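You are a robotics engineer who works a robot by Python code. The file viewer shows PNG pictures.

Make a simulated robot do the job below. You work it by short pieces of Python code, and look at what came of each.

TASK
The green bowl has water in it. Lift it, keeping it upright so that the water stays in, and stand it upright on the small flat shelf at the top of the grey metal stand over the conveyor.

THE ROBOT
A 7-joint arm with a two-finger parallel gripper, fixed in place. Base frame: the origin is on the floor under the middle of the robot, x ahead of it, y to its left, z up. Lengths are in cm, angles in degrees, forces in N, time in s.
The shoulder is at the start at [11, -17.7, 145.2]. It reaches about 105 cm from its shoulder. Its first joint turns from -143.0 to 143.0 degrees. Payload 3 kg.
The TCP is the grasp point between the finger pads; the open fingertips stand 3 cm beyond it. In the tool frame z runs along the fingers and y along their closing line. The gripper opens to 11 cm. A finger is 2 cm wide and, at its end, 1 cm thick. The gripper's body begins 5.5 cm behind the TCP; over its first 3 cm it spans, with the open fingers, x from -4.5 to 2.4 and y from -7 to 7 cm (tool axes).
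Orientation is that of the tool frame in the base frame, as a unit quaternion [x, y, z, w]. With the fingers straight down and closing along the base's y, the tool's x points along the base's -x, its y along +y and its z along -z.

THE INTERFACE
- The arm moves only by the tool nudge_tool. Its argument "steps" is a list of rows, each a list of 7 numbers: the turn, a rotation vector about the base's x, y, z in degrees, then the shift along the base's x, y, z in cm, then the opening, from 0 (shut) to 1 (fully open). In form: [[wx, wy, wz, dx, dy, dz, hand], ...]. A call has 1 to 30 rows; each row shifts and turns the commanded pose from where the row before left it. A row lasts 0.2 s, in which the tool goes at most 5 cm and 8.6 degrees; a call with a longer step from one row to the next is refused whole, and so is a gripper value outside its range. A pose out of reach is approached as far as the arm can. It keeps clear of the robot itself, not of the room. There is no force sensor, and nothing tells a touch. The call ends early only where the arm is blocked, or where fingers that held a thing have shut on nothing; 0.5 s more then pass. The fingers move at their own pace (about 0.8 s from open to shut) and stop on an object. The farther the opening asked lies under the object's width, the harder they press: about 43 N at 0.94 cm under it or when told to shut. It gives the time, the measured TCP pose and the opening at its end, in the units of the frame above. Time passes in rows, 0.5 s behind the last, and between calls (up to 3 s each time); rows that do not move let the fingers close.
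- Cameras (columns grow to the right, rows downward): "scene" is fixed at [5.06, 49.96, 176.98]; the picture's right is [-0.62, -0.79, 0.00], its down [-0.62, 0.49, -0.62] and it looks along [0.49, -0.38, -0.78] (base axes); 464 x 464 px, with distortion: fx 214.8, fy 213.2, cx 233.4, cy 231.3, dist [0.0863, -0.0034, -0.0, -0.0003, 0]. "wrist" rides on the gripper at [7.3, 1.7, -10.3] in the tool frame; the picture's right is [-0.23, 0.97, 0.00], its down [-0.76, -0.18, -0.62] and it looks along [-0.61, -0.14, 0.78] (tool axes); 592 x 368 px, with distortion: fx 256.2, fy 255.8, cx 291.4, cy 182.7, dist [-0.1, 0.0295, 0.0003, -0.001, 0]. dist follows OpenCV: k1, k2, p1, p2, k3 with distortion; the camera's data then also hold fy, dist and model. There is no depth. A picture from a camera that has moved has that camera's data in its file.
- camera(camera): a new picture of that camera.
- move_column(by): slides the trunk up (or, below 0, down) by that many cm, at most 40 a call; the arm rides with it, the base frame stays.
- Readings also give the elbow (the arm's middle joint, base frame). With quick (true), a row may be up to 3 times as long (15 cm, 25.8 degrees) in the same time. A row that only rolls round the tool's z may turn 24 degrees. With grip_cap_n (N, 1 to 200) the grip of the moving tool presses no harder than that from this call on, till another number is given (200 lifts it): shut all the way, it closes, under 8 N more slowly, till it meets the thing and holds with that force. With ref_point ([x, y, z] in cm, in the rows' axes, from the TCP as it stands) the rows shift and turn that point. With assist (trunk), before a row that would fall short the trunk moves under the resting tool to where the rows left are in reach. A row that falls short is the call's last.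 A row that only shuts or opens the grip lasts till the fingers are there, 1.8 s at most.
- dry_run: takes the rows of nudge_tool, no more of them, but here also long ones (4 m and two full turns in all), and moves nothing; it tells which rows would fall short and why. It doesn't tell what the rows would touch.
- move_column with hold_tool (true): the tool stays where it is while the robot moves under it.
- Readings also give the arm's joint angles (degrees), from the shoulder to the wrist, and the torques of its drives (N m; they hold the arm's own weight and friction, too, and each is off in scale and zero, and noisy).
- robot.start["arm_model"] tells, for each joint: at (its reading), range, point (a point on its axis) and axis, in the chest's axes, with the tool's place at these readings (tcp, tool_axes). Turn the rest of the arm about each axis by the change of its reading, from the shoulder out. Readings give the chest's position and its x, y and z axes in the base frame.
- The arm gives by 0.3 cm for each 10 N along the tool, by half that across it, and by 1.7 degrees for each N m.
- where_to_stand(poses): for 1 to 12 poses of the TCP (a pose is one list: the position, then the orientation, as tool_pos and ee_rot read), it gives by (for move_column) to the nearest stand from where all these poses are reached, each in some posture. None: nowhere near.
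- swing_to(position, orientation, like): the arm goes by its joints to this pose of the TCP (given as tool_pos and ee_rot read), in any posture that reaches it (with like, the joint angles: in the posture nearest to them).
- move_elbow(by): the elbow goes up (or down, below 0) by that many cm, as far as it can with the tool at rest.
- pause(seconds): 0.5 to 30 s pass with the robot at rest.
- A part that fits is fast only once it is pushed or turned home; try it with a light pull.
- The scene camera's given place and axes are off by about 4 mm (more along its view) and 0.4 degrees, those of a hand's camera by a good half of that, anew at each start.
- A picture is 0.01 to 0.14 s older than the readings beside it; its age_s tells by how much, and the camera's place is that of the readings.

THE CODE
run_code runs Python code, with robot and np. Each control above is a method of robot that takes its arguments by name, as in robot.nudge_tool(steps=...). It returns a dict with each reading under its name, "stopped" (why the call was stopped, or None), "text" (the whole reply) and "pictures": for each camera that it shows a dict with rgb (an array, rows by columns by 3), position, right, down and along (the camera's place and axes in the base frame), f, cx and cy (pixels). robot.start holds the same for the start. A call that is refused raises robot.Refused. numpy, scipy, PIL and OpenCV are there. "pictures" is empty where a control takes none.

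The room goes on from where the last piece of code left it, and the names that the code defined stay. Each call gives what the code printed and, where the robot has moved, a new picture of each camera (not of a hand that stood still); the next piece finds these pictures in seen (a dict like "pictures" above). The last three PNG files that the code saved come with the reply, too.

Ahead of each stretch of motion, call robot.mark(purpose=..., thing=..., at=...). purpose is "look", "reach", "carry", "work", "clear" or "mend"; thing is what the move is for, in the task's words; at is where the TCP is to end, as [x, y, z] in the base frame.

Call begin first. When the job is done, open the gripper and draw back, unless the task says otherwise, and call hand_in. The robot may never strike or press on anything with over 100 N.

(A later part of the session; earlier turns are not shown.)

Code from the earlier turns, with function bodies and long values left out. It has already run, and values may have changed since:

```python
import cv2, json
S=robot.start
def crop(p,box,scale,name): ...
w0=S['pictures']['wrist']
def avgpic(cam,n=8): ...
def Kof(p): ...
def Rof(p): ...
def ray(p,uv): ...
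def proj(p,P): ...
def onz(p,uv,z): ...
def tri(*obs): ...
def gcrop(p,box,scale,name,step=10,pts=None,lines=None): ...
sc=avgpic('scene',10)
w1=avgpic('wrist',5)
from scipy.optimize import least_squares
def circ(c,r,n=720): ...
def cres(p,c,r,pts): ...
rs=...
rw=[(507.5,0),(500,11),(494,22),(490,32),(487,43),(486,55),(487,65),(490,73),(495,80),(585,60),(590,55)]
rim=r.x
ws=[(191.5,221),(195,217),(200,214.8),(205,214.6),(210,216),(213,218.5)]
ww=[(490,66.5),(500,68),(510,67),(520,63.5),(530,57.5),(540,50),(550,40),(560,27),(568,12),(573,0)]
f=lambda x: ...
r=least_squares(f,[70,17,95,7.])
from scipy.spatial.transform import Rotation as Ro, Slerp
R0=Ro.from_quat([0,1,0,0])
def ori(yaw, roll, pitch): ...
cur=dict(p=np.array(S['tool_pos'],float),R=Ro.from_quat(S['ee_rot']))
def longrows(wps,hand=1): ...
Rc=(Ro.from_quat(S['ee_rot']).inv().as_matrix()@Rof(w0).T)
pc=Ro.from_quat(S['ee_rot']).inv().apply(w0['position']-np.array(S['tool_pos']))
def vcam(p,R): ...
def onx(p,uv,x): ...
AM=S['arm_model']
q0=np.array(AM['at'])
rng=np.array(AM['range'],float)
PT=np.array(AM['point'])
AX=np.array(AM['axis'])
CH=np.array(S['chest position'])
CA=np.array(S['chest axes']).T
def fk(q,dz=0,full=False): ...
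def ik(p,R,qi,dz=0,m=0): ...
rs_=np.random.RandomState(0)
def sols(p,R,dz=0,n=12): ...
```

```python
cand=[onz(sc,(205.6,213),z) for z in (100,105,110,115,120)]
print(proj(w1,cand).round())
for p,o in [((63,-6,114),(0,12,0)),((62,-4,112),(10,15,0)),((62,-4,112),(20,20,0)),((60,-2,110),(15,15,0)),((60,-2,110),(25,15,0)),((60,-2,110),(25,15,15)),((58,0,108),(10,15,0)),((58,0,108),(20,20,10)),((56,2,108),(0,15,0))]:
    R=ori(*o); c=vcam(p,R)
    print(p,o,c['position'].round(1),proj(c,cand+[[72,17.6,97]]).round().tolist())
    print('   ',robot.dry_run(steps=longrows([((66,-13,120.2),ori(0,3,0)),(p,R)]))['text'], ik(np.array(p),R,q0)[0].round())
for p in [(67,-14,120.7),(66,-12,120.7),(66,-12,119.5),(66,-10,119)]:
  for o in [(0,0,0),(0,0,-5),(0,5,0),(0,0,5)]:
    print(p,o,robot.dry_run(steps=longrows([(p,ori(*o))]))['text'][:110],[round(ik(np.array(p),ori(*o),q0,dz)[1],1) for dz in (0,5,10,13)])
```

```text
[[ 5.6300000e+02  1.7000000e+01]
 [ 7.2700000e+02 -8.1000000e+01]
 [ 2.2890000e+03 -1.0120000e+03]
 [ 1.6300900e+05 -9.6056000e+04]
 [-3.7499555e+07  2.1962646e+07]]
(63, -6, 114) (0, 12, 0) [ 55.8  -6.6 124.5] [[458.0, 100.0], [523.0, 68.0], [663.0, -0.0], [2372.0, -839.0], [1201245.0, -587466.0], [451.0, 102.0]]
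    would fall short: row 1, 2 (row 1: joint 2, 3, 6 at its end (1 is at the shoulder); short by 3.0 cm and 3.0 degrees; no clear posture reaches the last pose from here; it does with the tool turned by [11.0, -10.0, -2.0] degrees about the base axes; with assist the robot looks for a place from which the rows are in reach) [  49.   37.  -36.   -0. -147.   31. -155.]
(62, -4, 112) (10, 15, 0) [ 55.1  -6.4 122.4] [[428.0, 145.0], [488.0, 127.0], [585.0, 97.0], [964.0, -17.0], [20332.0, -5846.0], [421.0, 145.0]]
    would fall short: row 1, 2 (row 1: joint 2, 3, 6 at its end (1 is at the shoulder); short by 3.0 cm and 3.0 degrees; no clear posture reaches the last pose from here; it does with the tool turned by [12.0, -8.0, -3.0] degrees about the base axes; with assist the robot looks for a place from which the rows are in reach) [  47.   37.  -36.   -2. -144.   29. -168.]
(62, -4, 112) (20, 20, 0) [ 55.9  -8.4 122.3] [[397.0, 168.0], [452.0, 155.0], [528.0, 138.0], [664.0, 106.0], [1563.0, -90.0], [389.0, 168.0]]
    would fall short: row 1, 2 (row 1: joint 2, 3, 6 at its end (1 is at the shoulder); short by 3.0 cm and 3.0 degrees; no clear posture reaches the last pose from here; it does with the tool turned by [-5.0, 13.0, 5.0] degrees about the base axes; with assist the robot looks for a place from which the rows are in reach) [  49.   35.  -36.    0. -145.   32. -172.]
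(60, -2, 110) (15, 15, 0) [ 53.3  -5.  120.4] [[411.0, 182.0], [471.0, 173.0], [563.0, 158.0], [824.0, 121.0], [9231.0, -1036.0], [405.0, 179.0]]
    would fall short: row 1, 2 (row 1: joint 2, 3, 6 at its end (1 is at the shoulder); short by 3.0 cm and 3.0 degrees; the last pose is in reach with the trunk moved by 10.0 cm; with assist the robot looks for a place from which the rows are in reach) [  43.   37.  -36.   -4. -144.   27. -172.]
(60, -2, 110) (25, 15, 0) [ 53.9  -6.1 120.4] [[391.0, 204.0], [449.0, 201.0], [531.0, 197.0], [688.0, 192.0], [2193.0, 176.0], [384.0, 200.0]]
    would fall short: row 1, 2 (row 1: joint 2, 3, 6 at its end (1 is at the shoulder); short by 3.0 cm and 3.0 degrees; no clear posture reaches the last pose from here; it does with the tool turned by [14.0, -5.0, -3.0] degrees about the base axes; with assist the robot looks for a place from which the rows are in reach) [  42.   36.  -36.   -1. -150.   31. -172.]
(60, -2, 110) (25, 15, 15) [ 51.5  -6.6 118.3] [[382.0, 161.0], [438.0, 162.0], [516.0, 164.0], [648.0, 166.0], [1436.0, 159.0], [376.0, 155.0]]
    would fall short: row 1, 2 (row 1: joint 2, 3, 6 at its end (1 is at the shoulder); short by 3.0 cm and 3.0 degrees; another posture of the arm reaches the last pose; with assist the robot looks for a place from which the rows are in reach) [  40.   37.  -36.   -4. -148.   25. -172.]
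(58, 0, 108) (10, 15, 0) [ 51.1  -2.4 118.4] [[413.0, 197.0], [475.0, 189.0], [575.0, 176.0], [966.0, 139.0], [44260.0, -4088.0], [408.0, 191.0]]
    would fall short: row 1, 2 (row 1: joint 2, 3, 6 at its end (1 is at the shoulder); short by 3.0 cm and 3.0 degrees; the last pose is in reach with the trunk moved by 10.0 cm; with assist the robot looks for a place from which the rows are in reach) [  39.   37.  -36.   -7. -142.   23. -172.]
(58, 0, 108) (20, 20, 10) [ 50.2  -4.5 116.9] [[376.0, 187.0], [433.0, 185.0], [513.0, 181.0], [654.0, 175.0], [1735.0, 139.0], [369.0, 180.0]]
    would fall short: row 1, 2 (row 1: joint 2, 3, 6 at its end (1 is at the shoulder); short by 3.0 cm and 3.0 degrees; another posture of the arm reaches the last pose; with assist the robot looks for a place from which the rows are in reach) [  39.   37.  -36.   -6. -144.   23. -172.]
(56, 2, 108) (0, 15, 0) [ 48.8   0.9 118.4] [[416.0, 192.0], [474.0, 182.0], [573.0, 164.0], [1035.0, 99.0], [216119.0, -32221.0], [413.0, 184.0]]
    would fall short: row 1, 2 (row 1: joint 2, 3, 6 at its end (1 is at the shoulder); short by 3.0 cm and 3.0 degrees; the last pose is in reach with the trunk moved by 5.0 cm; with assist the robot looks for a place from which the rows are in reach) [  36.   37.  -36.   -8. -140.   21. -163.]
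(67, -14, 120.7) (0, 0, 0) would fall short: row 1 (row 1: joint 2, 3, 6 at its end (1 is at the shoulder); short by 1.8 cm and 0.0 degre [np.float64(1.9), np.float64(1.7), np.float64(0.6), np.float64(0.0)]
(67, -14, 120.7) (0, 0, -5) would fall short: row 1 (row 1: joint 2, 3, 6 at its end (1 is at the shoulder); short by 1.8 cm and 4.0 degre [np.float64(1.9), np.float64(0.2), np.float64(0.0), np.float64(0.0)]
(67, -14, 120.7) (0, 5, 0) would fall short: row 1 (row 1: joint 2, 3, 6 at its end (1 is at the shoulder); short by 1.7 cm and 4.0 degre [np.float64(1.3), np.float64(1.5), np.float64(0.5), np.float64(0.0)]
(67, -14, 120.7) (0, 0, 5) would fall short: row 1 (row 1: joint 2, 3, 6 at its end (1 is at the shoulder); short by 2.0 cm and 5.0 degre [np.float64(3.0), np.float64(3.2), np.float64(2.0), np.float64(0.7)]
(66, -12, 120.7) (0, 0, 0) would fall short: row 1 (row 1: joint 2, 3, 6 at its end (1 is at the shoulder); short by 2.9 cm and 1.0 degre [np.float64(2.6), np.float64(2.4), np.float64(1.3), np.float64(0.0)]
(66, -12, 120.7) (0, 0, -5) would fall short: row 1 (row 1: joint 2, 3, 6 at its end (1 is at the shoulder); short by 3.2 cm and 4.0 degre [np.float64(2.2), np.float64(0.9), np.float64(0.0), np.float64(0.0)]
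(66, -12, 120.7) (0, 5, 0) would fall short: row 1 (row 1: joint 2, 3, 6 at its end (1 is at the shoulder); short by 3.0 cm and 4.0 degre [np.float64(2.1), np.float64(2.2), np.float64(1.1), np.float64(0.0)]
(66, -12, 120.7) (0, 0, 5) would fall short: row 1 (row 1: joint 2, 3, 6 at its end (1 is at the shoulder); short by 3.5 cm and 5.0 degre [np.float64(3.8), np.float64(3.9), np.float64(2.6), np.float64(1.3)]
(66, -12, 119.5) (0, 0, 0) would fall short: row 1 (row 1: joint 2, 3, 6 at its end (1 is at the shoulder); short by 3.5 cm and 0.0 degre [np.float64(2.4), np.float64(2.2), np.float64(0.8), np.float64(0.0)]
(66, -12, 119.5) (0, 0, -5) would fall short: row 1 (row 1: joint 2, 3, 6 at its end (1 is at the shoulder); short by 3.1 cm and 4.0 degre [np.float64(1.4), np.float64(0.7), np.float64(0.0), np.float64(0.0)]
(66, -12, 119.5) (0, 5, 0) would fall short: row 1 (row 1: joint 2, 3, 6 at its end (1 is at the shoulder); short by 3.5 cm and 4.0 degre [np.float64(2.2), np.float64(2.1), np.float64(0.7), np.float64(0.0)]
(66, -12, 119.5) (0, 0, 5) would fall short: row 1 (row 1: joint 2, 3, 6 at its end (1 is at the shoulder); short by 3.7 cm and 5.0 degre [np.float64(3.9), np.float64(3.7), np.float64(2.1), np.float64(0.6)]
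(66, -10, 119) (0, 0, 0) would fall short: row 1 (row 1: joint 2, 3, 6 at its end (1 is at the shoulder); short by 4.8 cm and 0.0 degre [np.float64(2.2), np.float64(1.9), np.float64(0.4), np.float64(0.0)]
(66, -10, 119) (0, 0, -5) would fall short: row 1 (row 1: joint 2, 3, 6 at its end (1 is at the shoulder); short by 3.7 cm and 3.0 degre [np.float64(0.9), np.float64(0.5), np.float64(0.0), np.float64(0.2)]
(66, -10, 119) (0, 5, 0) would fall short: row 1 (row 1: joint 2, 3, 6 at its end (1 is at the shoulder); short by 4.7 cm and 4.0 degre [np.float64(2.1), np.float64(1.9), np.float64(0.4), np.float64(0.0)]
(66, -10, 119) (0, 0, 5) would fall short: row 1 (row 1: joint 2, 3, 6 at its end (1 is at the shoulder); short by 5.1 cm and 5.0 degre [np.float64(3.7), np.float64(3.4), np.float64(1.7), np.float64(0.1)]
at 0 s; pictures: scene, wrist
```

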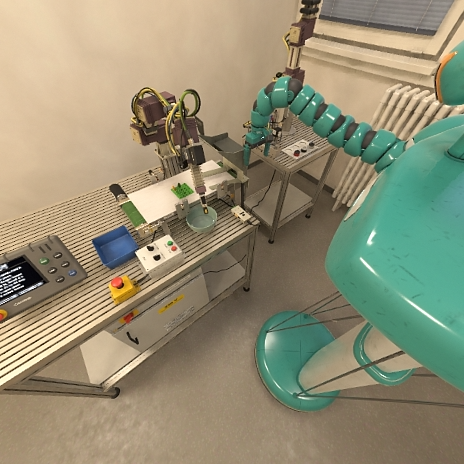

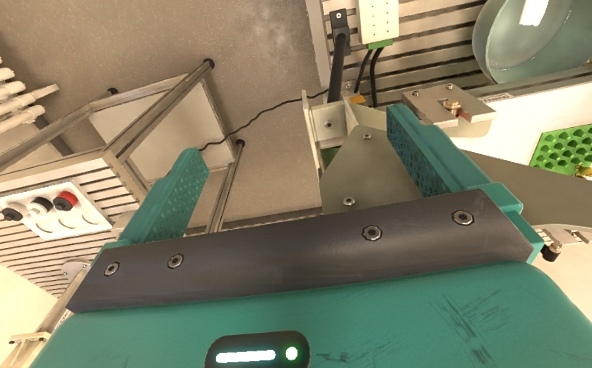

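```python
import time
t=time.time()
for o in [(0,12,0),(-30,12,0),(0,12,15),(0,12,-10)]:
  for y in (-18,0):
    row=[]
    for z in (100,105,110,115,120,125,130,133):
        q=q0.copy(); best=None
        for x in range(76,45,-2):
            q2,e=ik(np.array([x,y,z]),ori(*o),q,13)
            if e<.15: best=x;q=q2
            elif best: break
        row.append((z,best))
    print(o,y,row)
print(time.time()-t)
gcrop(sc,(190,110,255,185),14,'a.png',5)
```

```text
(0, 12, 0) -18 [(100, None), (105, None), (110, None), (115, 66), (120, 66), (125, 68), (130, 70), (133, 68)]
(0, 12, 0) 0 [(100, 46), (105, 46), (110, 46), (115, 56), (120, 64), (125, 66), (130, 68), (133, 68)]
(-30, 12, 0) -18 [(100, 52), (105, 74), (110, 76), (115, 60), (120, 68), (125, 70), (130, 72), (133, 72)]
(-30, 12, 0) 0 [(100, 52), (105, 52), (110, 60), (115, 56), (120, 62), (125, 68), (130, 70), (133, 70)]
(0, 12, 15) -18 [(100, None), (105, None), (110, None), (115, 70), (120, 72), (125, 74), (130, 74), (133, 74)]
(0, 12, 15) 0 [(100, 46), (105, 56), (110, 54), (115, 60), (120, 68), (125, 72), (130, 74), (133, 74)]
(0, 12, -10) -18 [(100, None), (105, None), (110, None), (115, 62), (120, 64), (125, 64), (130, 66), (133, 68)]
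(0, 12, -10) 0 [(100, 46), (105, 46), (110, 74), (115, 54), (120, 60), (125, 62), (130, 64), (133, 64)]
9.989687204360962
at 0 s; pictures: a.png
```

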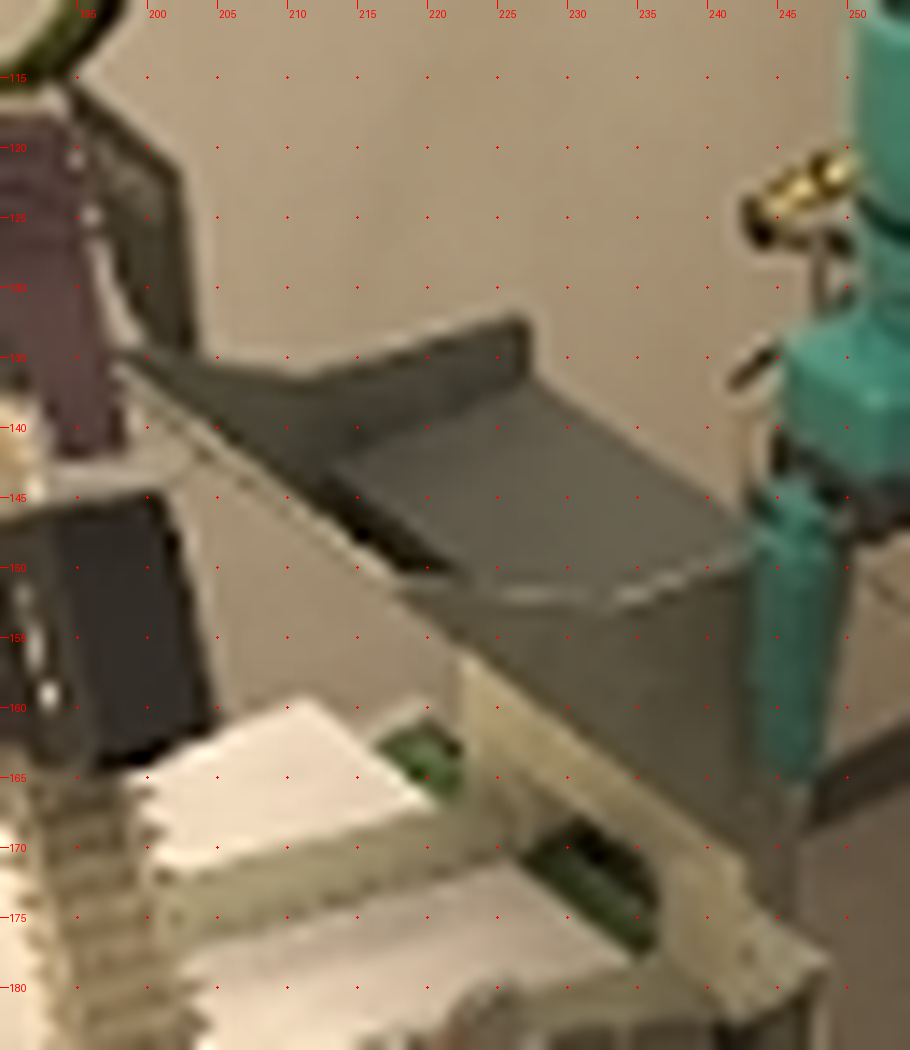

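```python
def interp(wps,start=None,ds=2.,da=4.):
    p,R=(cur['p'],cur['R']) if start is None else start; out=[]
    for q,Q in wps:
        q=np.array(q,float); n=int(max(1,np.ceil(np.linalg.norm(q-p)/ds),np.ceil(np.degrees((Q*R.inv()).magnitude())/da)))
        sl=Slerp([0,1],Ro.concatenate([R,Q]))
        for i in range(1,n+1): out.append((p+(q-p)*i/n,sl(i/n)))
        p,R=q,Q
    return out
def track(path,q,dz,every=3):
    for i,(p,R) in enumerate(path):
        q,e=ik(p,R,q,dz)
        if e>.15 or i%every==0 or i==len(path)-1: print('    ',p.round(1),q.round(),round(e,2))
    return q
q=q0
for dz in range(1,14): q,e=ik(cur['p'],cur['R'],q,dz)
q13=q; print(q13.round(),e)
for p,o in [((58,-4,112),(0,15,-10)),((57,-3,111),(0,18,-10)),((56,-3,110),(-10,18,-10)),((56,-3,110),(0,15,0))]:
    R=ori(*o); c=vcam(p,R)
    print(p,o,c['position'].round(1),proj(c,cand+[[72,17.6,97],[60,21,138]]).round().tolist())
    track(interp([((64,-13,120.5),ori(0,5,-10)),((60,-9,116),ori(0,10,-12)),(p,R)]),q13,13)
```

```text
[  38.   36.  -29.   -5. -164.   26. -165.] 0.46748584388862874
(58, -4, 112) (0, 15, -10) [ 52.7  -5.4 123.5] [[445.0, 174.0], [500.0, 151.0], [590.0, 114.0], [940.0, -9.0], [18688.0, -6250.0], [439.0, 173.0], [-9718.0, -1351.0]]
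     [ 67.4 -13.7 120.6] [  38.   36.  -28.   -6. -162.   27. -166.] 0.0
     [ 63.  -12.  119.4] [  40.   36.  -30.   -7. -155.   27. -170.] 0.0
     [ 60.  -9. 116.] [  39.   35.  -31.   -9. -153.   24. -171.] 0.0
     [ 58.5  -5.2 113. ] [  36.   33.  -31.   -9. -153.   21. -171.] 0.0
     [ 58.  -4. 112.] [  35.   32.  -31.  -10. -153.   20. -171.] 0.0
(57, -3, 111) (0, 18, -10) [ 51.7  -5.  122.4] [[434.0, 185.0], [487.0, 163.0], [572.0, 129.0], [827.0, 41.0], [9075.0, -2671.0], [428.0, 183.0], [-19215.0, -3156.0]]
     [ 67.4 -13.7 120.6] [  38.   36.  -28.   -6. -162.   27. -166.] 0.0
     [ 63.  -12.  119.4] [  40.   36.  -30.   -7. -155.   27. -170.] 0.0
     [ 60.  -9. 116.] [  39.   35.  -31.   -9. -153.   24. -171.] 0.0
     [ 58.2  -5.4 113. ] [  38.   33.  -31.   -9. -152.   21. -172.] 0.0
     [ 57.  -3. 111.] [  38.   31.  -32.  -10. -152.   19. -172.] 0.0
(56, -3, 110) (-10, 18, -10) [ 50.4  -4.1 121.4] [[455.0, 165.0], [511.0, 136.0], [612.0, 87.0], [1218.0, -164.0], [102979.0, -44948.0], [449.0, 162.0], [-3620.0, -170.0]]
     [ 67.4 -13.7 120.6] [  38.   36.  -28.   -6. -162.   27. -166.] 0.0
     [ 63.  -12.  119.4] [  40.   36.  -30.   -7. -155.   27. -170.] 0.0
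     [ 60.  -9. 116.] [  39.   35.  -31.   -9. -153.   24. -171.] 0.0
     [ 57.6  -5.4 112.4] [  38.   33.  -31.  -10. -150.   19. -169.] 0.0
     [ 56.  -3. 110.] [  37.   31.  -32.  -11. -148.   16. -168.] 0.0
(56, -3, 110) (0, 15, 0) [ 48.8  -4.1 120.4] [[441.0, 169.0], [499.0, 155.0], [598.0, 130.0], [1040.0, 32.0], [44335.0, -9780.0], [435.0, 164.0], [-48592.0, -15768.0]]
     [ 67.4 -13.7 120.6] [  38.   36.  -28.   -6. -162.   27. -166.] 0.0
     [ 63.  -12.  119.4] [  40.   36.  -30.   -7. -155.   27. -170.] 0.0
     [ 60.  -9. 116.] [  39.   35.  -31.   -9. -153.   24. -171.] 0.0
     [ 57.6  -5.4 112.4] [  38.   34.  -33.  -11. -149.   18. -172.] 0.0
     [ 56.  -3. 110.] [  36.   32.  -34.  -12. -149.   13. -172.] 0.0
at 0 s; pictures: none, as the robot has not moved
```

```python
def upd(r):
    cur['p']=np.array(r['tool_pos'],float); cur['R']=Ro.from_quat(r['ee_rot']); cur['q']=np.array(r['joint angles'],float); cur['dz']=r['chest position'][2]-CH[2]; cur['w']=r['grip_width']
    print(r['text']); return r
robot.mark(purpose='reach',thing='green bowl',at=[69.1,-14.1,120.7])
r=upd(robot.move_column(by=12,hold_tool=True))
for p,o in [((59,-5,114),(-5,30,-10)),((58,-3,112),(-5,28,-10)),((58,-2,111),(-10,28,-10)),((57,-1,110),(-10,28,-5)),((57,-1,110),(-5,25,-5))]:
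    R=ori(*o); c=vcam(p,R)
    print(p,o,c['position'].round(1),proj(c,cand+[[72,17.6,97],[72,-9,112]]).round().tolist())
    print('  ',robot.dry_run(steps=longrows([((64,-13,120.5),ori(-2,5,-10)),((60,-9,116.5),ori(-5,15,-12)),(p,R)]))['text'])
```

```text
t: 1.0
tool_pos: [69.09, -14.12, 120.68]
ee_rot: [0.001, 1.0, 0.001, -0.002]
grip_width: 11.01
joint angles: [55.1, 37.0, -36.2, 5.7, -157.4, 39.1, -153.0]
joint torques: [0.8, 8.65, 4.59, 4.07, 0.19, -0.02, -0.04]
elbow: [49.79, -23.78, 140.92]
out of reach, approached as far as the arm can: row 1
trunk travel left (down, up): [-76.9, 12.1]
chest position: [0.38, -0.25, 137.49]
chest axes: [[1.0, 0.0, -0.0021], [0.0, 1.0, 0.0017], [0.0021, -0.0017, 1.0]]
(59, -5, 114) (-5, 30, -10) [ 53.3  -8.9 124.7] [[395.0, 142.0], [435.0, 111.0], [491.0, 70.0], [583.0, 2.0], [997.0, -284.0], [389.0, 143.0], [287.0, 325.0]]
   would fall short: row 1, 2, 3 (row 1: joint 2, 3, 6 at its end (1 is at the shoulder); short by 4.8 cm and 11.0 degrees; the last pose is in reach with the trunk moved by 10.0 cm; with assist the robot looks for a place from which the rows are in reach)
(58, -3, 112) (-5, 28, -10) [ 52.4  -6.5 122.9] [[403.0, 158.0], [447.0, 129.0], [511.0, 87.0], [630.0, 12.0], [1578.0, -536.0], [397.0, 158.0], [279.0, 366.0]]
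   would fall short: row 1, 2, 3 (row 1: joint 2, 3, 6 at its end (1 is at the shoulder); short by 4.8 cm and 11.0 degrees; the last pose is in reach with the trunk moved by 5.0 cm; with assist the robot looks for a place from which the rows are in reach)
(58, -2, 111) (-10, 28, -10) [ 52.1  -5.  121.9] [[407.0, 149.0], [453.0, 116.0], [521.0, 67.0], [680.0, -41.0], [3492.0, -1835.0], [401.0, 148.0], [290.0, 380.0]]
   would fall short: row 1, 2, 3 (row 1: joint 2, 3, 6 at its end (1 is at the shoulder); short by 4.8 cm and 11.0 degrees; the last pose is in reach with the trunk moved by 5.0 cm; with assist the robot looks for a place from which the rows are in reach)
(57, -1, 110) (-10, 28, -5) [ 50.2  -3.6 120.4] [[407.0, 147.0], [455.0, 118.0], [529.0, 72.0], [724.0, -41.0], [6485.0, -3274.0], [400.0, 145.0], [291.0, 386.0]]
   would fall short: row 1, 2, 3 (row 1: joint 2, 3, 6 at its end (1 is at the shoulder); short by 4.8 cm and 11.0 degrees; another posture of the arm reaches the last pose; with assist the robot looks for a place from which the rows are in reach)
(57, -1, 110) (-5, 25, -5) [ 50.5  -3.6 120.6] [[410.0, 163.0], [460.0, 137.0], [538.0, 98.0], [735.0, 6.0], [6155.0, -2414.0], [404.0, 160.0], [270.0, 391.0]]
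   would fall short: row 1, 2, 3 (row 1: joint 2, 3, 6 at its end (1 is at the shoulder); short by 4.8 cm and 11.0 degrees; another posture of the arm reaches the last pose; with assist the robot looks for a place from which the rows are in reach)
at 1 s; pictures: scene, wrist
```

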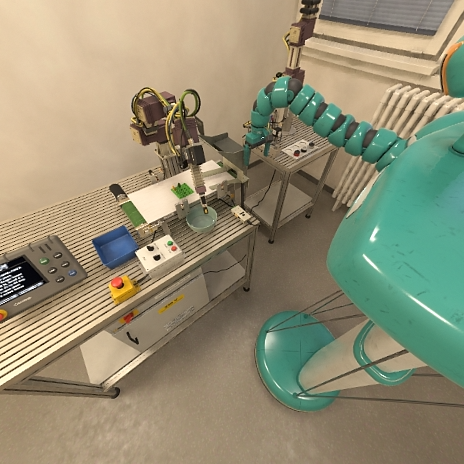

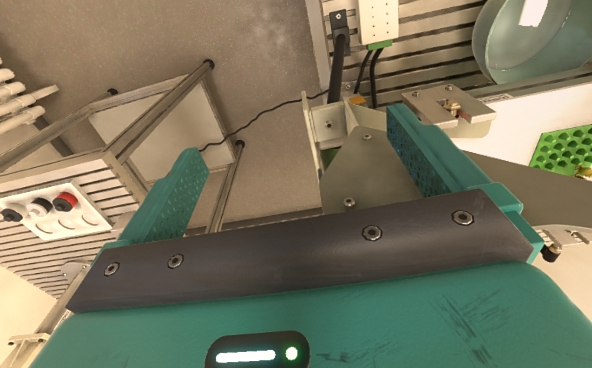

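```python
robot.mark(purpose='reach',thing='green bowl',at=[69.1,-14.1,132.7])
r=upd(robot.move_column(by=12))
w2=avgpic('wrist',4); sc2=avgpic('scene',8)
gcrop(w2,(280,0,592,270),4,'a.png',20)
gcrop(sc2,(190,110,260,190),14,'b.png',5)
```

```text
t: 3.2
tool_pos: [69.24, -14.22, 132.45]
ee_rot: [0.001, 1.0, 0.001, -0.001]
grip_width: 11.01
joint angles: [55.1, 36.7, -36.3, 5.8, -158.4, 39.2, -153.1]
joint torques: [0.37, 8.93, 4.48, 3.68, 0.22, 0.01, -0.06]
elbow: [49.54, -23.92, 152.94]
trunk travel left (down, up): [-88.9, 0.1]
chest position: [0.39, -0.24, 149.68]
chest axes: [[1.0, 0.0, -0.0022], [0.0, 1.0, 0.0018], [0.0022, -0.0018, 1.0]]
at 3 s; pictures: scene, wrist, a.png, b.png
```

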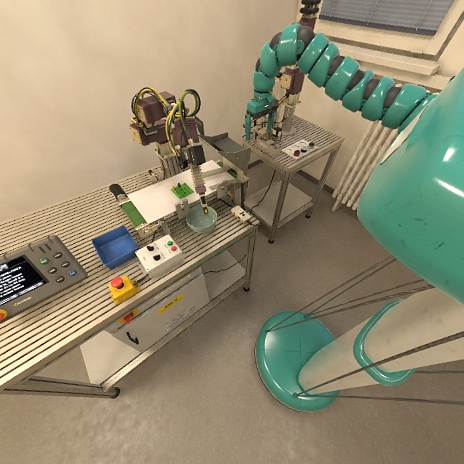

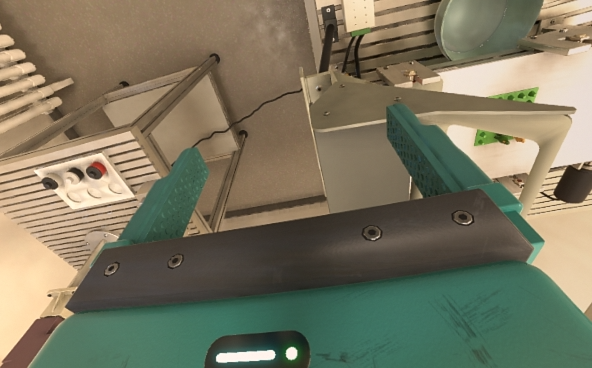

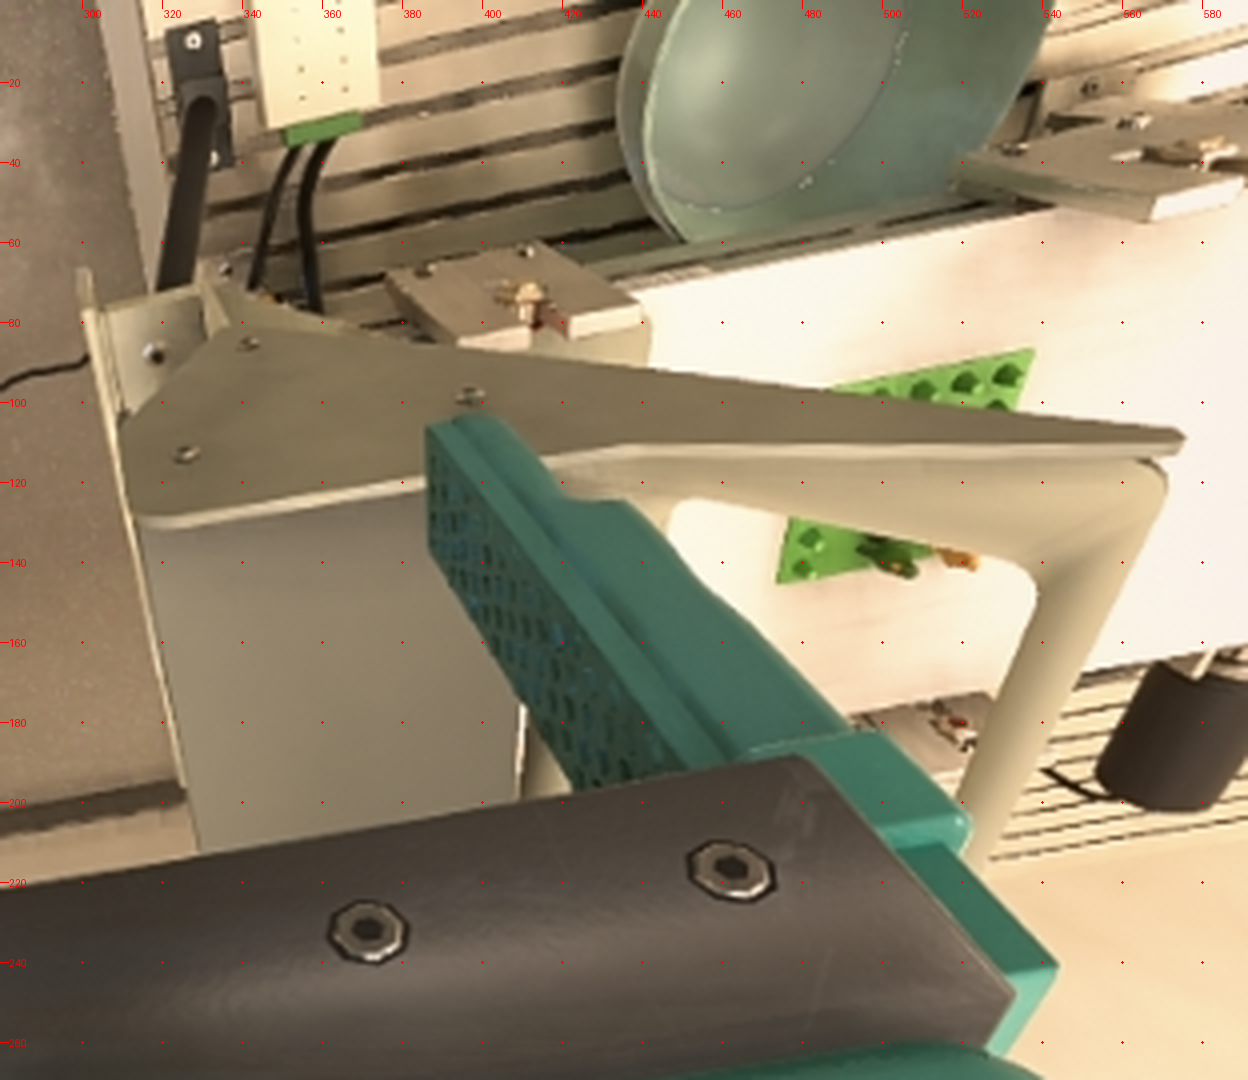

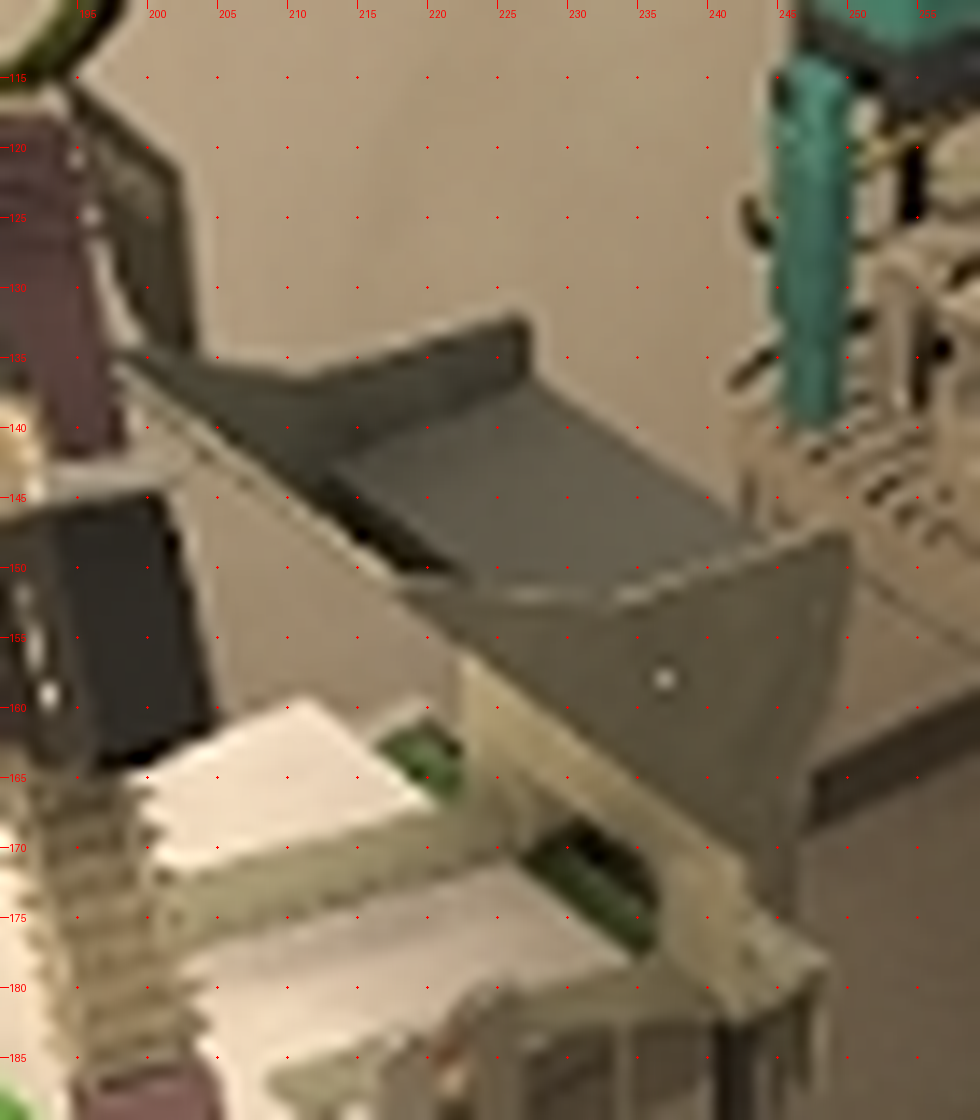

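```python
T={'screwA':[(w1,(348,200.5)),(w2,(325.7,112.7))],
'screwB':[(w1,(366,135.5)),(w2,(341.7,85))],
'screwC':[(w2,(397,98)),(sc2,(237,158))],
'tip':[(w2,(575,109)),(sc2,(218,151.7))],
'corner':[(w2,(313,130)),(sc2,(250,147))],
'strutscrew':[(w1,(338,15)),(w2,(327.7,9.5))],
'box1':[(w1,(362,43.5)),(w2,(346,31.5)),(sc,(238,205))],
'brk1':[(w1,(495,111)),(w2,(439,75)),(sc,(216.7,184))],
'brk1s':[(w1,(449,86)),(w2,(411,62))],
'brk2':[(w2,(568,49)),(sc,(186.5,199.5))],
'tray':[(w1,(541,132)),(sc,(193.3,191.3))],
'tray2':[(w2,(537.5,86.5)),(sc,(179.5,198.5))],
'tray3':[(w2,(473.5,145)),(sc,(184.3,182.3))],
}
for k,v in T.items(): print(k,*tri(*v))
for z in (119,120,121,122):
    print(z,'w',[onz(w2,uv,z)[:2].round(1).tolist() for uv in [(317,140),(328.5,211),(409,178),(409,198)]],'s',[onz(sc2,uv,z)[:2].round(1).tolist() for uv in [(227.3,136.5),(212.8,142.7),(243,147.7),(222,150.3)]])
for z in (123,124,125):
    print(z,'w',[onz(w2,uv,z)[:2].round(1).tolist() for uv in [(325,128.5),(325,131.5),(380,119.5),(380,122.5)]],'s',[onz(sc2,uv,z)[:2].round(1).tolist() for uv in [(226.5,131.7),(212,136.3),(248,147.3),(235,152)]])
for z in (102,103,104):
    print('paper',z,[onz(w2,uv,z)[:2].round(1).tolist() for uv in [(440,72),(540,52)]],[onz(w1,uv,z)[:2].round(1).tolist() for uv in [(486,103),(591,81.5)]],[onz(sc2,uv,z)[:2].round(1).tolist() for uv in [(188.5,203.2),(199,198.2)]])
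for z in (98,99,100,101):
    print('low',z,[onz(w2,uv,z)[:2].round(1).tolist() for uv in [(451,60),(515,47)]],[onz(w1,uv,z)[:2].round(1).tolist() for uv in [(497,83.5),(578,66.5)]])
gcrop(w2,(420,0,560,90),9,'a.png',10,lines=[circ(rim[:3],rim[3])])
```

```text
screwA [ 71.86 -11.6  120.71] [array([ 0.6, -0.1]), array([-0.4,  0.1])]
screwB [ 71.98  -9.05 113.97] [array([ 0.6, -0.3]), array([-0.4,  0.2])]
screwC [ 71.91  -5.03 120.89] [array([1. , 1.4]), array([0.3, 0.2])]
tip [ 72.18   4.89 127.56] [array([1.1, 1.6]), array([0.2, 0.3])]
corner [ 72.25 -12.89 123.12] [array([1.3, 1.5]), array([0.3, 0.2])]
strutscrew [66.3  -6.7  89.07] [array([-0.1,  0.1]), array([ 0. , -0.1])]
box1 [69.96 -4.54 93.2 ] [array([-0.1,  0.3]), array([ 0.2, -0.1]), array([0.1, 0. ])]
brk1 [ 75.22   4.65 108.78] [array([0.9, 1.5]), array([0.5, 0.9]), array([0.5, 0.5])]
brk1s [ 74.99   3.74 101.19] [array([-0.3,  0.4]), array([ 0.2, -0.3])]
brk2 [ 75.47  21.62 108.29] [array([0.7, 1. ]), array([0.3, 0.2])]
tray [ 81.93  14.5  104.72] [array([1.2, 2.5]), array([0.4, 0.6])]
tray2 [ 81.59  22.53 104.94] [array([0.5, 0.7]), array([0.2, 0.2])]
tray3 [ 90.81  14.42 104.77] [array([0.6, 1.1]), array([0.3, 0.3])]
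119 w [[75.5, -12.9], [86.2, -13.2], [83.0, -2.9], [86.4, -2.7]] s [[92.3, -14.9], [92.1, -5.6], [79.3, -14.6], [83.8, -5.2]]
120 w [[74.9, -12.8], [85.2, -13.1], [82.1, -3.3], [85.3, -3.1]] s [[90.8, -13.8], [90.6, -4.6], [78.0, -13.5], [82.5, -4.2]]
121 w [[74.3, -12.8], [84.2, -13.1], [81.2, -3.7], [84.3, -3.5]] s [[89.3, -12.7], [89.1, -3.7], [76.7, -12.4], [81.1, -3.3]]
122 w [[73.8, -12.8], [83.2, -13.1], [80.4, -4.1], [83.3, -3.9]] s [[87.8, -11.6], [87.6, -2.7], [75.4, -11.3], [79.7, -2.3]]
123 w [[72.2, -11.9], [72.5, -12.0], [72.4, -7.3], [72.7, -7.3]] s [[90.1, -12.9], [91.0, -4.7], [73.0, -12.2], [73.7, -5.2]]
124 w [[71.7, -12.0], [72.0, -12.0], [71.9, -7.5], [72.2, -7.5]] s [[88.6, -11.7], [89.4, -3.7], [71.7, -11.0], [72.5, -4.1]]
125 w [[71.2, -12.0], [71.5, -12.0], [71.4, -7.8], [71.6, -7.8]] s [[87.0, -10.5], [87.8, -2.7], [70.5, -9.9], [71.2, -3.1]]
paper 102 [[77.2, 8.1], [77.3, 23.5]] [[77.7, 8.3], [77.6, 20.3]] [[79.2, 19.6], [79.1, 13.6]]
paper 103 [[76.9, 7.6], [76.9, 22.7]] [[77.1, 7.6], [77.0, 19.2]] [[78.3, 20.0], [78.1, 14.1]]
paper 104 [[76.5, 7.1], [76.5, 21.8]] [[76.6, 6.9], [76.5, 18.0]] [[77.3, 20.4], [77.1, 14.6]]
low 98 [[77.0, 11.8], [77.0, 22.5]] [[77.3, 12.1], [77.2, 22.2]]
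low 99 [[76.7, 11.3], [76.7, 21.7]] [[76.8, 11.3], [76.7, 21.1]]
low 100 [[76.4, 10.7], [76.3, 20.9]] [[76.3, 10.6], [76.3, 20.1]]
low 101 [[76.0, 10.2], [76.0, 20.2]] [[75.9, 9.8], [75.8, 19.0]]
at 3 s; pictures: a.png
```

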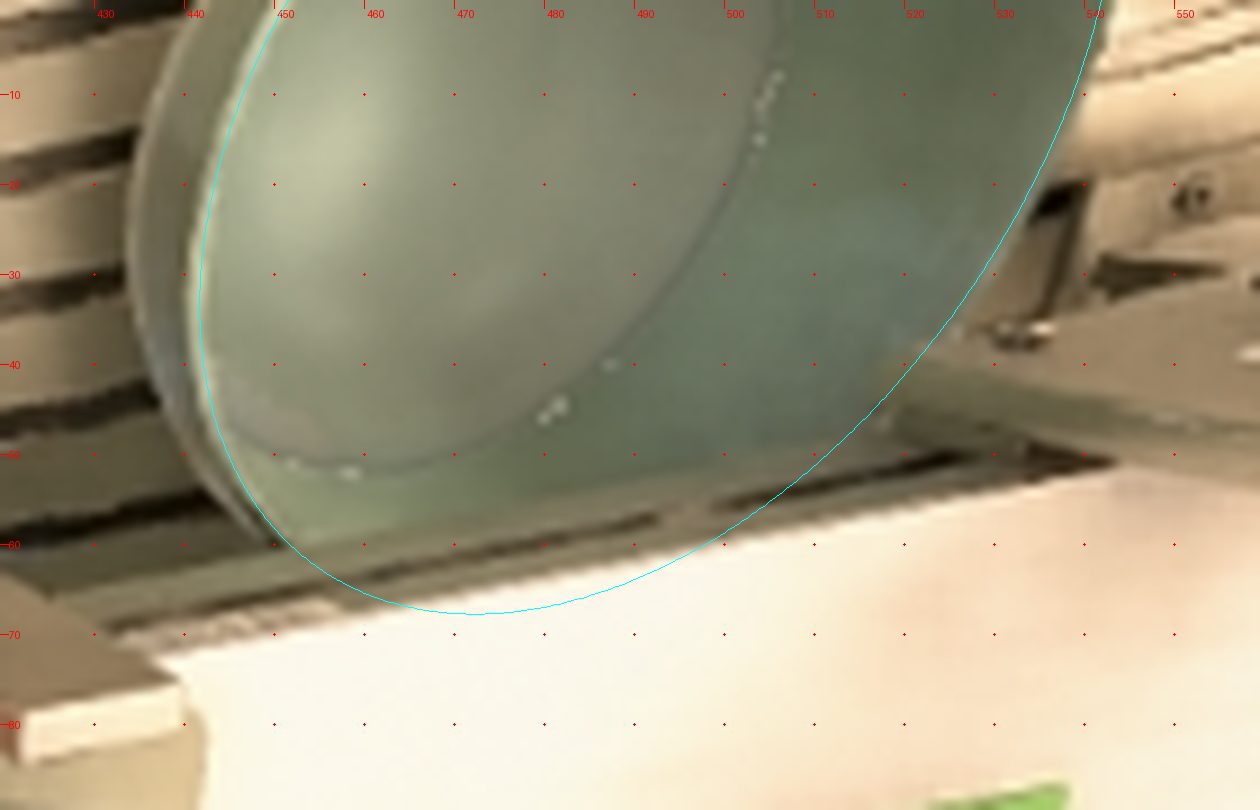

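```python
def boxpts(lo,hi,s=1.):
    g=[np.linspace(a,b,max(2,int((b-a)/s)+1)) for a,b in zip(lo,hi)]
    return np.array(np.meshgrid(*g)).reshape(3,-1).T
def cyl(r,z0,z1): return np.array([[r*np.cos(t),r*np.sin(t),z] for t in np.linspace(0,6.28,24) for z in np.arange(z0,z1+.1,1)])
def handpts(w):
    return np.vstack([boxpts((-1,w/2,-5.5),(1,w/2+1.3,3)),boxpts((-1,-w/2-1.3,-5.5),(1,-w/2,3)),boxpts((-4.5,-7,-11),(2.4,7,-5.5)),boxpts((5,-1.5,-14),(10.5,5,-8.5)),cyl(5,-20,-11)])
from scipy.spatial import cKDTree
pl=boxpts((71.8,-13,110),(72.3,5,128),.5); pl=pl[(pl[:,2]<=np.maximum(123.6,123.6+(pl[:,1]+2.5)*.56))&(pl[:,2]>=111.5+(pl[:,1]+9)*1.12)]
OB={'stand':np.vstack([pl,pl+[17.5,0,0],boxpts((72,4,127),(89.5,5,127.8)),boxpts((70.5,-12.5,99),(76,-7,108))]),
    'conv':np.vstack([boxpts((76.3,-10,100),(80,45,104.3)),boxpts((75,-1,100),(76.3,4.7,109)),boxpts((75,21.5,100),(76.3,27,109))]),
    'box':np.vstack([boxpts((58,-4.6,89),(70,.6,93.3)),boxpts((66,-8,89),(72,-5.5,100))])}
def clear(path,w,extra=None):
    H=handpts(w) if extra is None else extra
    out={}
    for k,o in OB.items():
        t=cKDTree(o); d=[t.query(p+R.apply(H))[0].min() for p,R in path]; i=int(np.argmin(d)); out[k]=(round(float(d[i]),1),path[i][0].round(1).tolist())
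    return out
W=[((64,-12.5,130),ori(-2,6,-13)),((60,-8,122),ori(-5,16,-15)),((58,-3,113),ori(-7,28,-10))]
print(robot.dry_run(steps=longrows(W))['text'])
track(interp(W),cur['q'],cur['dz'],2)
print(clear(interp(W),11))
```

```text
would fall short: row 1, 2, 3 (row 1: joint 2, 3, 6 at its end (1 is at the shoulder); short by 4.1 cm and 9.0 degrees; another posture of the arm reaches the last pose; with assist the robot looks for a place from which the rows are in reach)
     [ 67.9 -13.8 131.8] [  55.   37.  -36.    5. -156.   39. -153.] 0.0
     [ 65.3 -12.9 130.6] [  55.   37.  -36.    3. -150.   39. -153.] 0.02
     [ 63.3 -11.8 128.7] [  55.   37.  -36.    2. -146.   37. -154.] 0.39
     [ 62.7 -11.  127.3] [  54.   37.  -36.    0. -145.   36. -156.] 0.62
     [ 62.  -10.2 126. ] [  54.   37.  -36.   -1. -144.   34. -157.] 0.73
     [ 61.3  -9.5 124.7] [  53.   37.  -36.   -2. -143.   33. -159.] 0.73
     [ 60.7  -8.8 123.3] [  52.   37.  -36.   -3. -141.   31. -162.] 0.6
     [ 60.  -8. 122.] [  51.   37.  -36.   -5. -140.   29. -164.] 0.33
     [ 59.7  -7.2 120.5] [  50.   37.  -36.   -6. -138.   27. -167.] 0.0
     [ 59.   -5.5 117.5] [  50.   35.  -36.   -7. -139.   24. -170.] 0.0
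     [ 58.3  -3.8 114.5] [  49.   32.  -36.   -8. -141.   21. -172.] 0.02
     [ 58.  -3. 113.] [  49.   30.  -36.   -8. -144.   20. -172.] 0.1
{'stand': (6.2, [67.9, -13.8, 131.8]), 'conv': (15.1, [58.0, -3.0, 113.0]), 'box': (10.7, [58.0, -3.0, 113.0])}
at 3 s; pictures: scene, wrist
```

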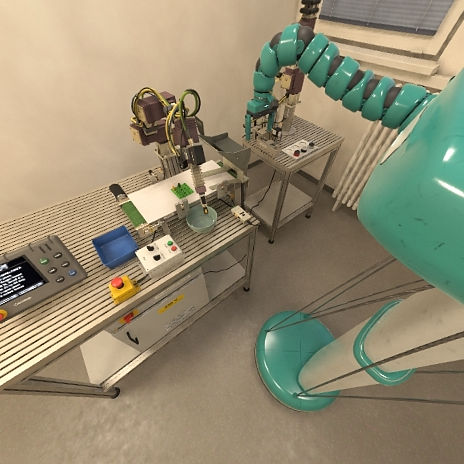

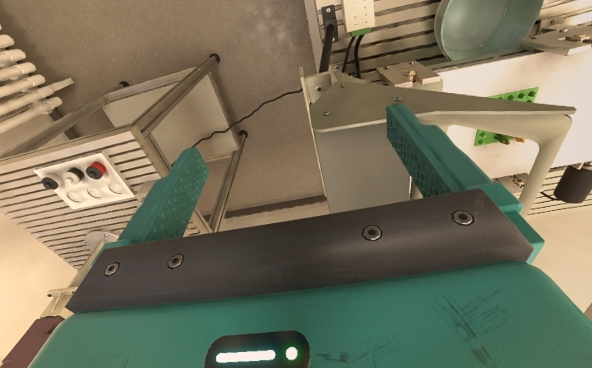

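```python
def wp(wr,o):
    R=ori(*o); return (np.array(wr)+R.apply([0,0,19.5])).round(1),R
def rows_of(path,hand):
    p,R=cur['p'],cur['R']; rows=[]; hs=np.broadcast_to(hand,len(path))
    for (q,Q),h in zip(path,hs):
        rows.append([float(v) for v in (*(Q*R.inv()).as_rotvec(degrees=True),*(np.array(q)-p),h)]); p,R=np.array(q,float),Q
    return rows
for W in [[wp((70.5,-13.5,150),(-2,5,-14)),wp((68,-12,141),(-8,15,-18)),wp((64,-11,130),(-12,27,-15))],
          [wp((70.5,-13.5,150),(-4,5,-14)),wp((68,-12,141),(-12,15,-18)),wp((63,-10,129),(-18,27,-15))],
          [wp((70,-13,150),(-4,5,-12)),wp((67,-11,141),(-12,15,-16)),wp((61,-9,128),(-18,27,-10))]]:
    c=vcam(*W[-1]); print([w[0] for w in W],proj(c,cand+[[72,17.6,97]]).round().tolist())
    P=interp(W,ds=2.5,da=5)
    print(len(P),robot.dry_run(steps=rows_of(P,1))['text'])
    track(P,cur['q'],cur['dz'],4)
    print(clear(P,11))
```

```text
[array([ 65.8, -11.7, 131.2]), array([ 62.7,  -6.4, 123.1]), array([ 60.8,  -1.6, 113.2])] [[395.0, 137.0], [435.0, 98.0], [493.0, 41.0], [617.0, -74.0], [2277.0, -1520.0], [391.0, 139.0]]
13 would fall short: row 2, 3, 5, 6, 7, 8, 9, 10, 11, 12, 13 (row 2: joint 2, 3, 6 at its end (1 is at the shoulder); short by 0.8 cm and 3.0 degrees; another posture of the arm reaches the last pose; with assist the robot looks for a place from which the rows are in reach)
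     [ 68.1 -13.4 132. ] [  52.   37.  -35.    4. -155.   39. -154.] 0.0
     [ 64.6  -9.6 128. ] [  47.   37.  -32.   -0. -147.   36. -155.] 0.0
     [ 62.3  -5.4 121.1] [  46.   34.  -33.   -4. -146.   30. -158.] 0.0
     [ 60.8  -1.6 113.2] [  44.   29.  -33.   -6. -149.   23. -163.] 0.0
{'stand': (3.2, [61.9, -4.5, 119.1]), 'conv': (12.4, [60.8, -1.6, 113.2]), 'box': (9.5, [60.8, -1.6, 113.2])}
[array([ 65.9, -11.5, 131.2]), array([ 63.1,  -6.1, 123.1]), array([ 60.8,  -0.3, 112.2])] [[395.0, 127.0], [434.0, 83.0], [495.0, 16.0], [665.0, -161.0], [7140.0, -6679.0], [392.0, 129.0]]
15 would fall short: row 3, 4, 6, 7, 8, 9, 10, 11, 12, 13, 14, 15 (row 3: joint 2, 3, 6 at its end (1 is at the shoulder); short by 1.1 cm and 4.0 degrees; another posture of the arm reaches the last pose; with assist the robot looks for a place from which the rows are in reach)
     [ 68.4 -13.5 132.1] [  53.   37.  -35.    5. -156.   39. -153.] 0.0
     [ 65.3 -10.4 129.6] [  48.   37.  -32.    1. -148.   37. -152.] 0.0
     [ 63.1  -6.1 123.1] [  46.   35.  -33.   -3. -145.   32. -152.] 0.0
     [ 61.6  -2.2 115.8] [  44.   31.  -33.   -6. -147.   24. -157.] 0.0
     [ 60.8  -0.3 112.2] [  43.   29.  -33.   -6. -149.   21. -158.] 0.0
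{'stand': (2.5, [62.3, -4.2, 119.5]), 'conv': (11.8, [60.8, -0.3, 112.2]), 'box': (9.0, [60.8, -0.3, 112.2])}
[array([ 66.1, -11.1, 131. ]), array([ 62.8,  -5.1, 122.9]), array([ 60.5,   0.3, 110.9])] [[399.0, 119.0], [443.0, 76.0], [516.0, 4.0], [837.0, -290.0], [56878.0, -52093.0], [395.0, 119.0]]
14 would fall short: row 3, 5, 6, 7, 8, 9, 10, 11, 12, 13, 14 (row 3: joint 2, 6 at its end (1 is at the shoulder); short by 0.8 cm and 2.0 degrees; another posture of the arm reaches the last pose; with assist the robot looks for a place from which the rows are in reach)
     [ 68.2 -13.2 132. ] [  53.   37.  -35.    5. -156.   39. -152.] 0.0
     [ 64.8  -8.7 127.8] [  49.   37.  -34.    0. -147.   35. -151.] 0.0
     [ 62.4  -4.2 120.9] [  46.   35.  -34.   -4. -144.   28. -153.] 0.0
     [ 60.9  -0.6 112.9] [  44.   30.  -34.   -7. -148.   19. -157.] 0.0
     [ 60.5   0.3 110.9] [  43.   29.  -34.   -7. -151.   17. -157.] 0.0
{'stand': (3.0, [62.0, -3.3, 118.9]), 'conv': (11.8, [60.5, 0.3, 110.9]), 'box': (8.3, [60.5, 0.3, 110.9])}
at 3 s; pictures: scene, wrist
```

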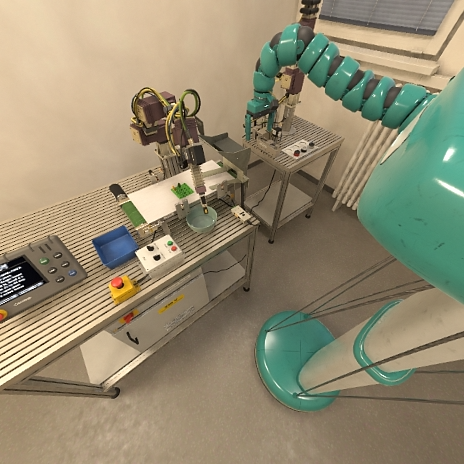

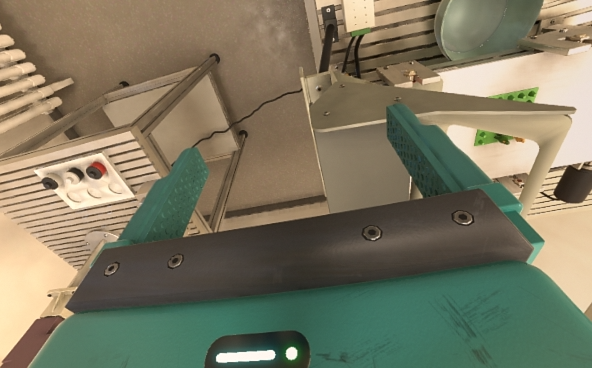

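```python
def dr(rows): return robot.dry_run(steps=[[float(v) for v in r] for r in rows])['text']
for n,row in [('zero',[0,0,0,0,0,0,1]),('+x',[0,0,0,1,0,0,1]),('+y',[0,0,0,0,1,0,1]),('-y',[0,0,0,0,-1,0,1]),('-z',[0,0,0,0,0,-1,1]),('yaw-',[0,0,-3,0,0,0,1]),('pitchback',[0,2,0,0,0,0,1]),('pitchback,-x',[0,2,0,-.35,0,0,1]),('pitchback,-x2',[0,2,0,-.55,0,0,1]),('pitchback,-x,-z',[0,2,0,-.55,0,-1,1]),('roll',[2,0,0,0,.6,0,1]),('roll-',[-2,0,0,0,-.6,0,1])]:
    print(n,dr([row]*12)[:170])
print('other branch')
for dz in (13,0,-10):
  for p,o in [((62,-14,132),(-10,12,0)),((62,-14,132),(-10,12,20)),((60,-5,115),(-10,12,0)),((60,-5,115),(-10,12,20)),((70,10.5,96),(-10,12,20))]:
    for m in (3,0):
        q,e=ik(np.array(p),ori(*o),np.array([40,25,-28,5,10,-30,30.]),dz,m)
        if e<.1: break
    print(dz,p,o,m,q.round(),round(e,1))
```

```text
zero every row is in reach
+x would fall short: row 8, 9, 10, 11, 12 (row 8: joint 2, 5 at its end (1 is at the shoulder); short by 0.8 cm and 0.0 degrees; no clear posture reaches the last pose from 
+y every row is in reach
-y every row is in reach
-z would fall short: row 1, 2, 3, 5, 7, 9, 11 (row 1: joint 2, 3, 6 at its end (1 is at the shoulder); short by 0.5 cm and 0.0 degrees; no clear posture reaches the last pos
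yaw- every row is in reach
pitchback every row is in reach
pitchback,-x would fall short: row 3, 4, 5, 6, 7, 8, 9, 10, 11, 12 (row 3: joint 2, 3, 6 at its end (1 is at the shoulder); short by 0.3 cm and 2.0 degrees; no clear posture reaches t
pitchback,-x2 would fall short: row 3, 4, 5, 6, 7, 8, 9, 10, 11, 12 (row 3: joint 2, 3, 6 at its end (1 is at the shoulder); short by 0.5 cm and 2.0 degrees; no clear posture reaches t
pitchback,-x,-z every row is in reach
roll every row is in reach
roll- would fall short: row 4, 5, 6, 7, 9, 11 (row 4: joint 2, 3, 6 at its end (1 is at the shoulder); short by 0.7 cm and 2.0 degrees; another posture of the arm reaches the l
other branch
13 (62, -14, 132) (-10, 12, 0) 0 [ 42.  16. -36.  14. -32. -39.  14.] 0.4
13 (62, -14, 132) (-10, 12, 20) 0 [ 33.  15. -33.  21. -42. -38.  -4.] 0.0
13 (60, -5, 115) (-10, 12, 0) 3 [ 26.   7. -29.  17. -41. -33.   4.] 0.0
13 (60, -5, 115) (-10, 12, 20) 3 [ 19.   4. -29.  22. -44. -28.  -5.] 0.0
13 (70, 10.5, 96) (-10, 12, 20) 3 [  0.  12. -12.   4. -32. -11.  46.] 0.0
0 (62, -14, 132) (-10, 12, 0) 0 [ 46.  29. -36.   9.   6. -39.  39.] 0.8
0 (62, -14, 132) (-10, 12, 20) 0 [ 42.  25. -36.  14. -18. -39.  27.] 1.6
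0 (60, -5, 115) (-10, 12, 0) 0 [ 28.  14. -34.  17. -40. -39.  14.] 0.0
0 (60, -5, 115) (-10, 12, 20) 3 [ 20.  12. -32.  23. -50. -36.  -2.] 0.0
0 (70, 10.5, 96) (-10, 12, 20) 3 [ 15.  11. -25.   7. -45. -18.  43.] 0.0
-10 (62, -14, 132) (-10, 12, 0) 0 [ 44.  37. -31.   7.  32. -39.  44.] 0.0
-10 (62, -14, 132) (-10, 12, 20) 0 [ 45.  35. -33.  11.  13. -39.  44.] 0.0
-10 (60, -5, 115) (-10, 12, 0) 0 [ 33.  22. -36.  11. -17. -39.  37.] 2.1
-10 (60, -5, 115) (-10, 12, 20) 0 [ 26.  18. -36.  19. -46. -39.  12.] 0.8
-10 (70, 10.5, 96) (-10, 12, 20) 3 [ 13.  14. -27.   9. -40. -23.  40.] 0.0
at 3 s; pictures: scene, wrist
```

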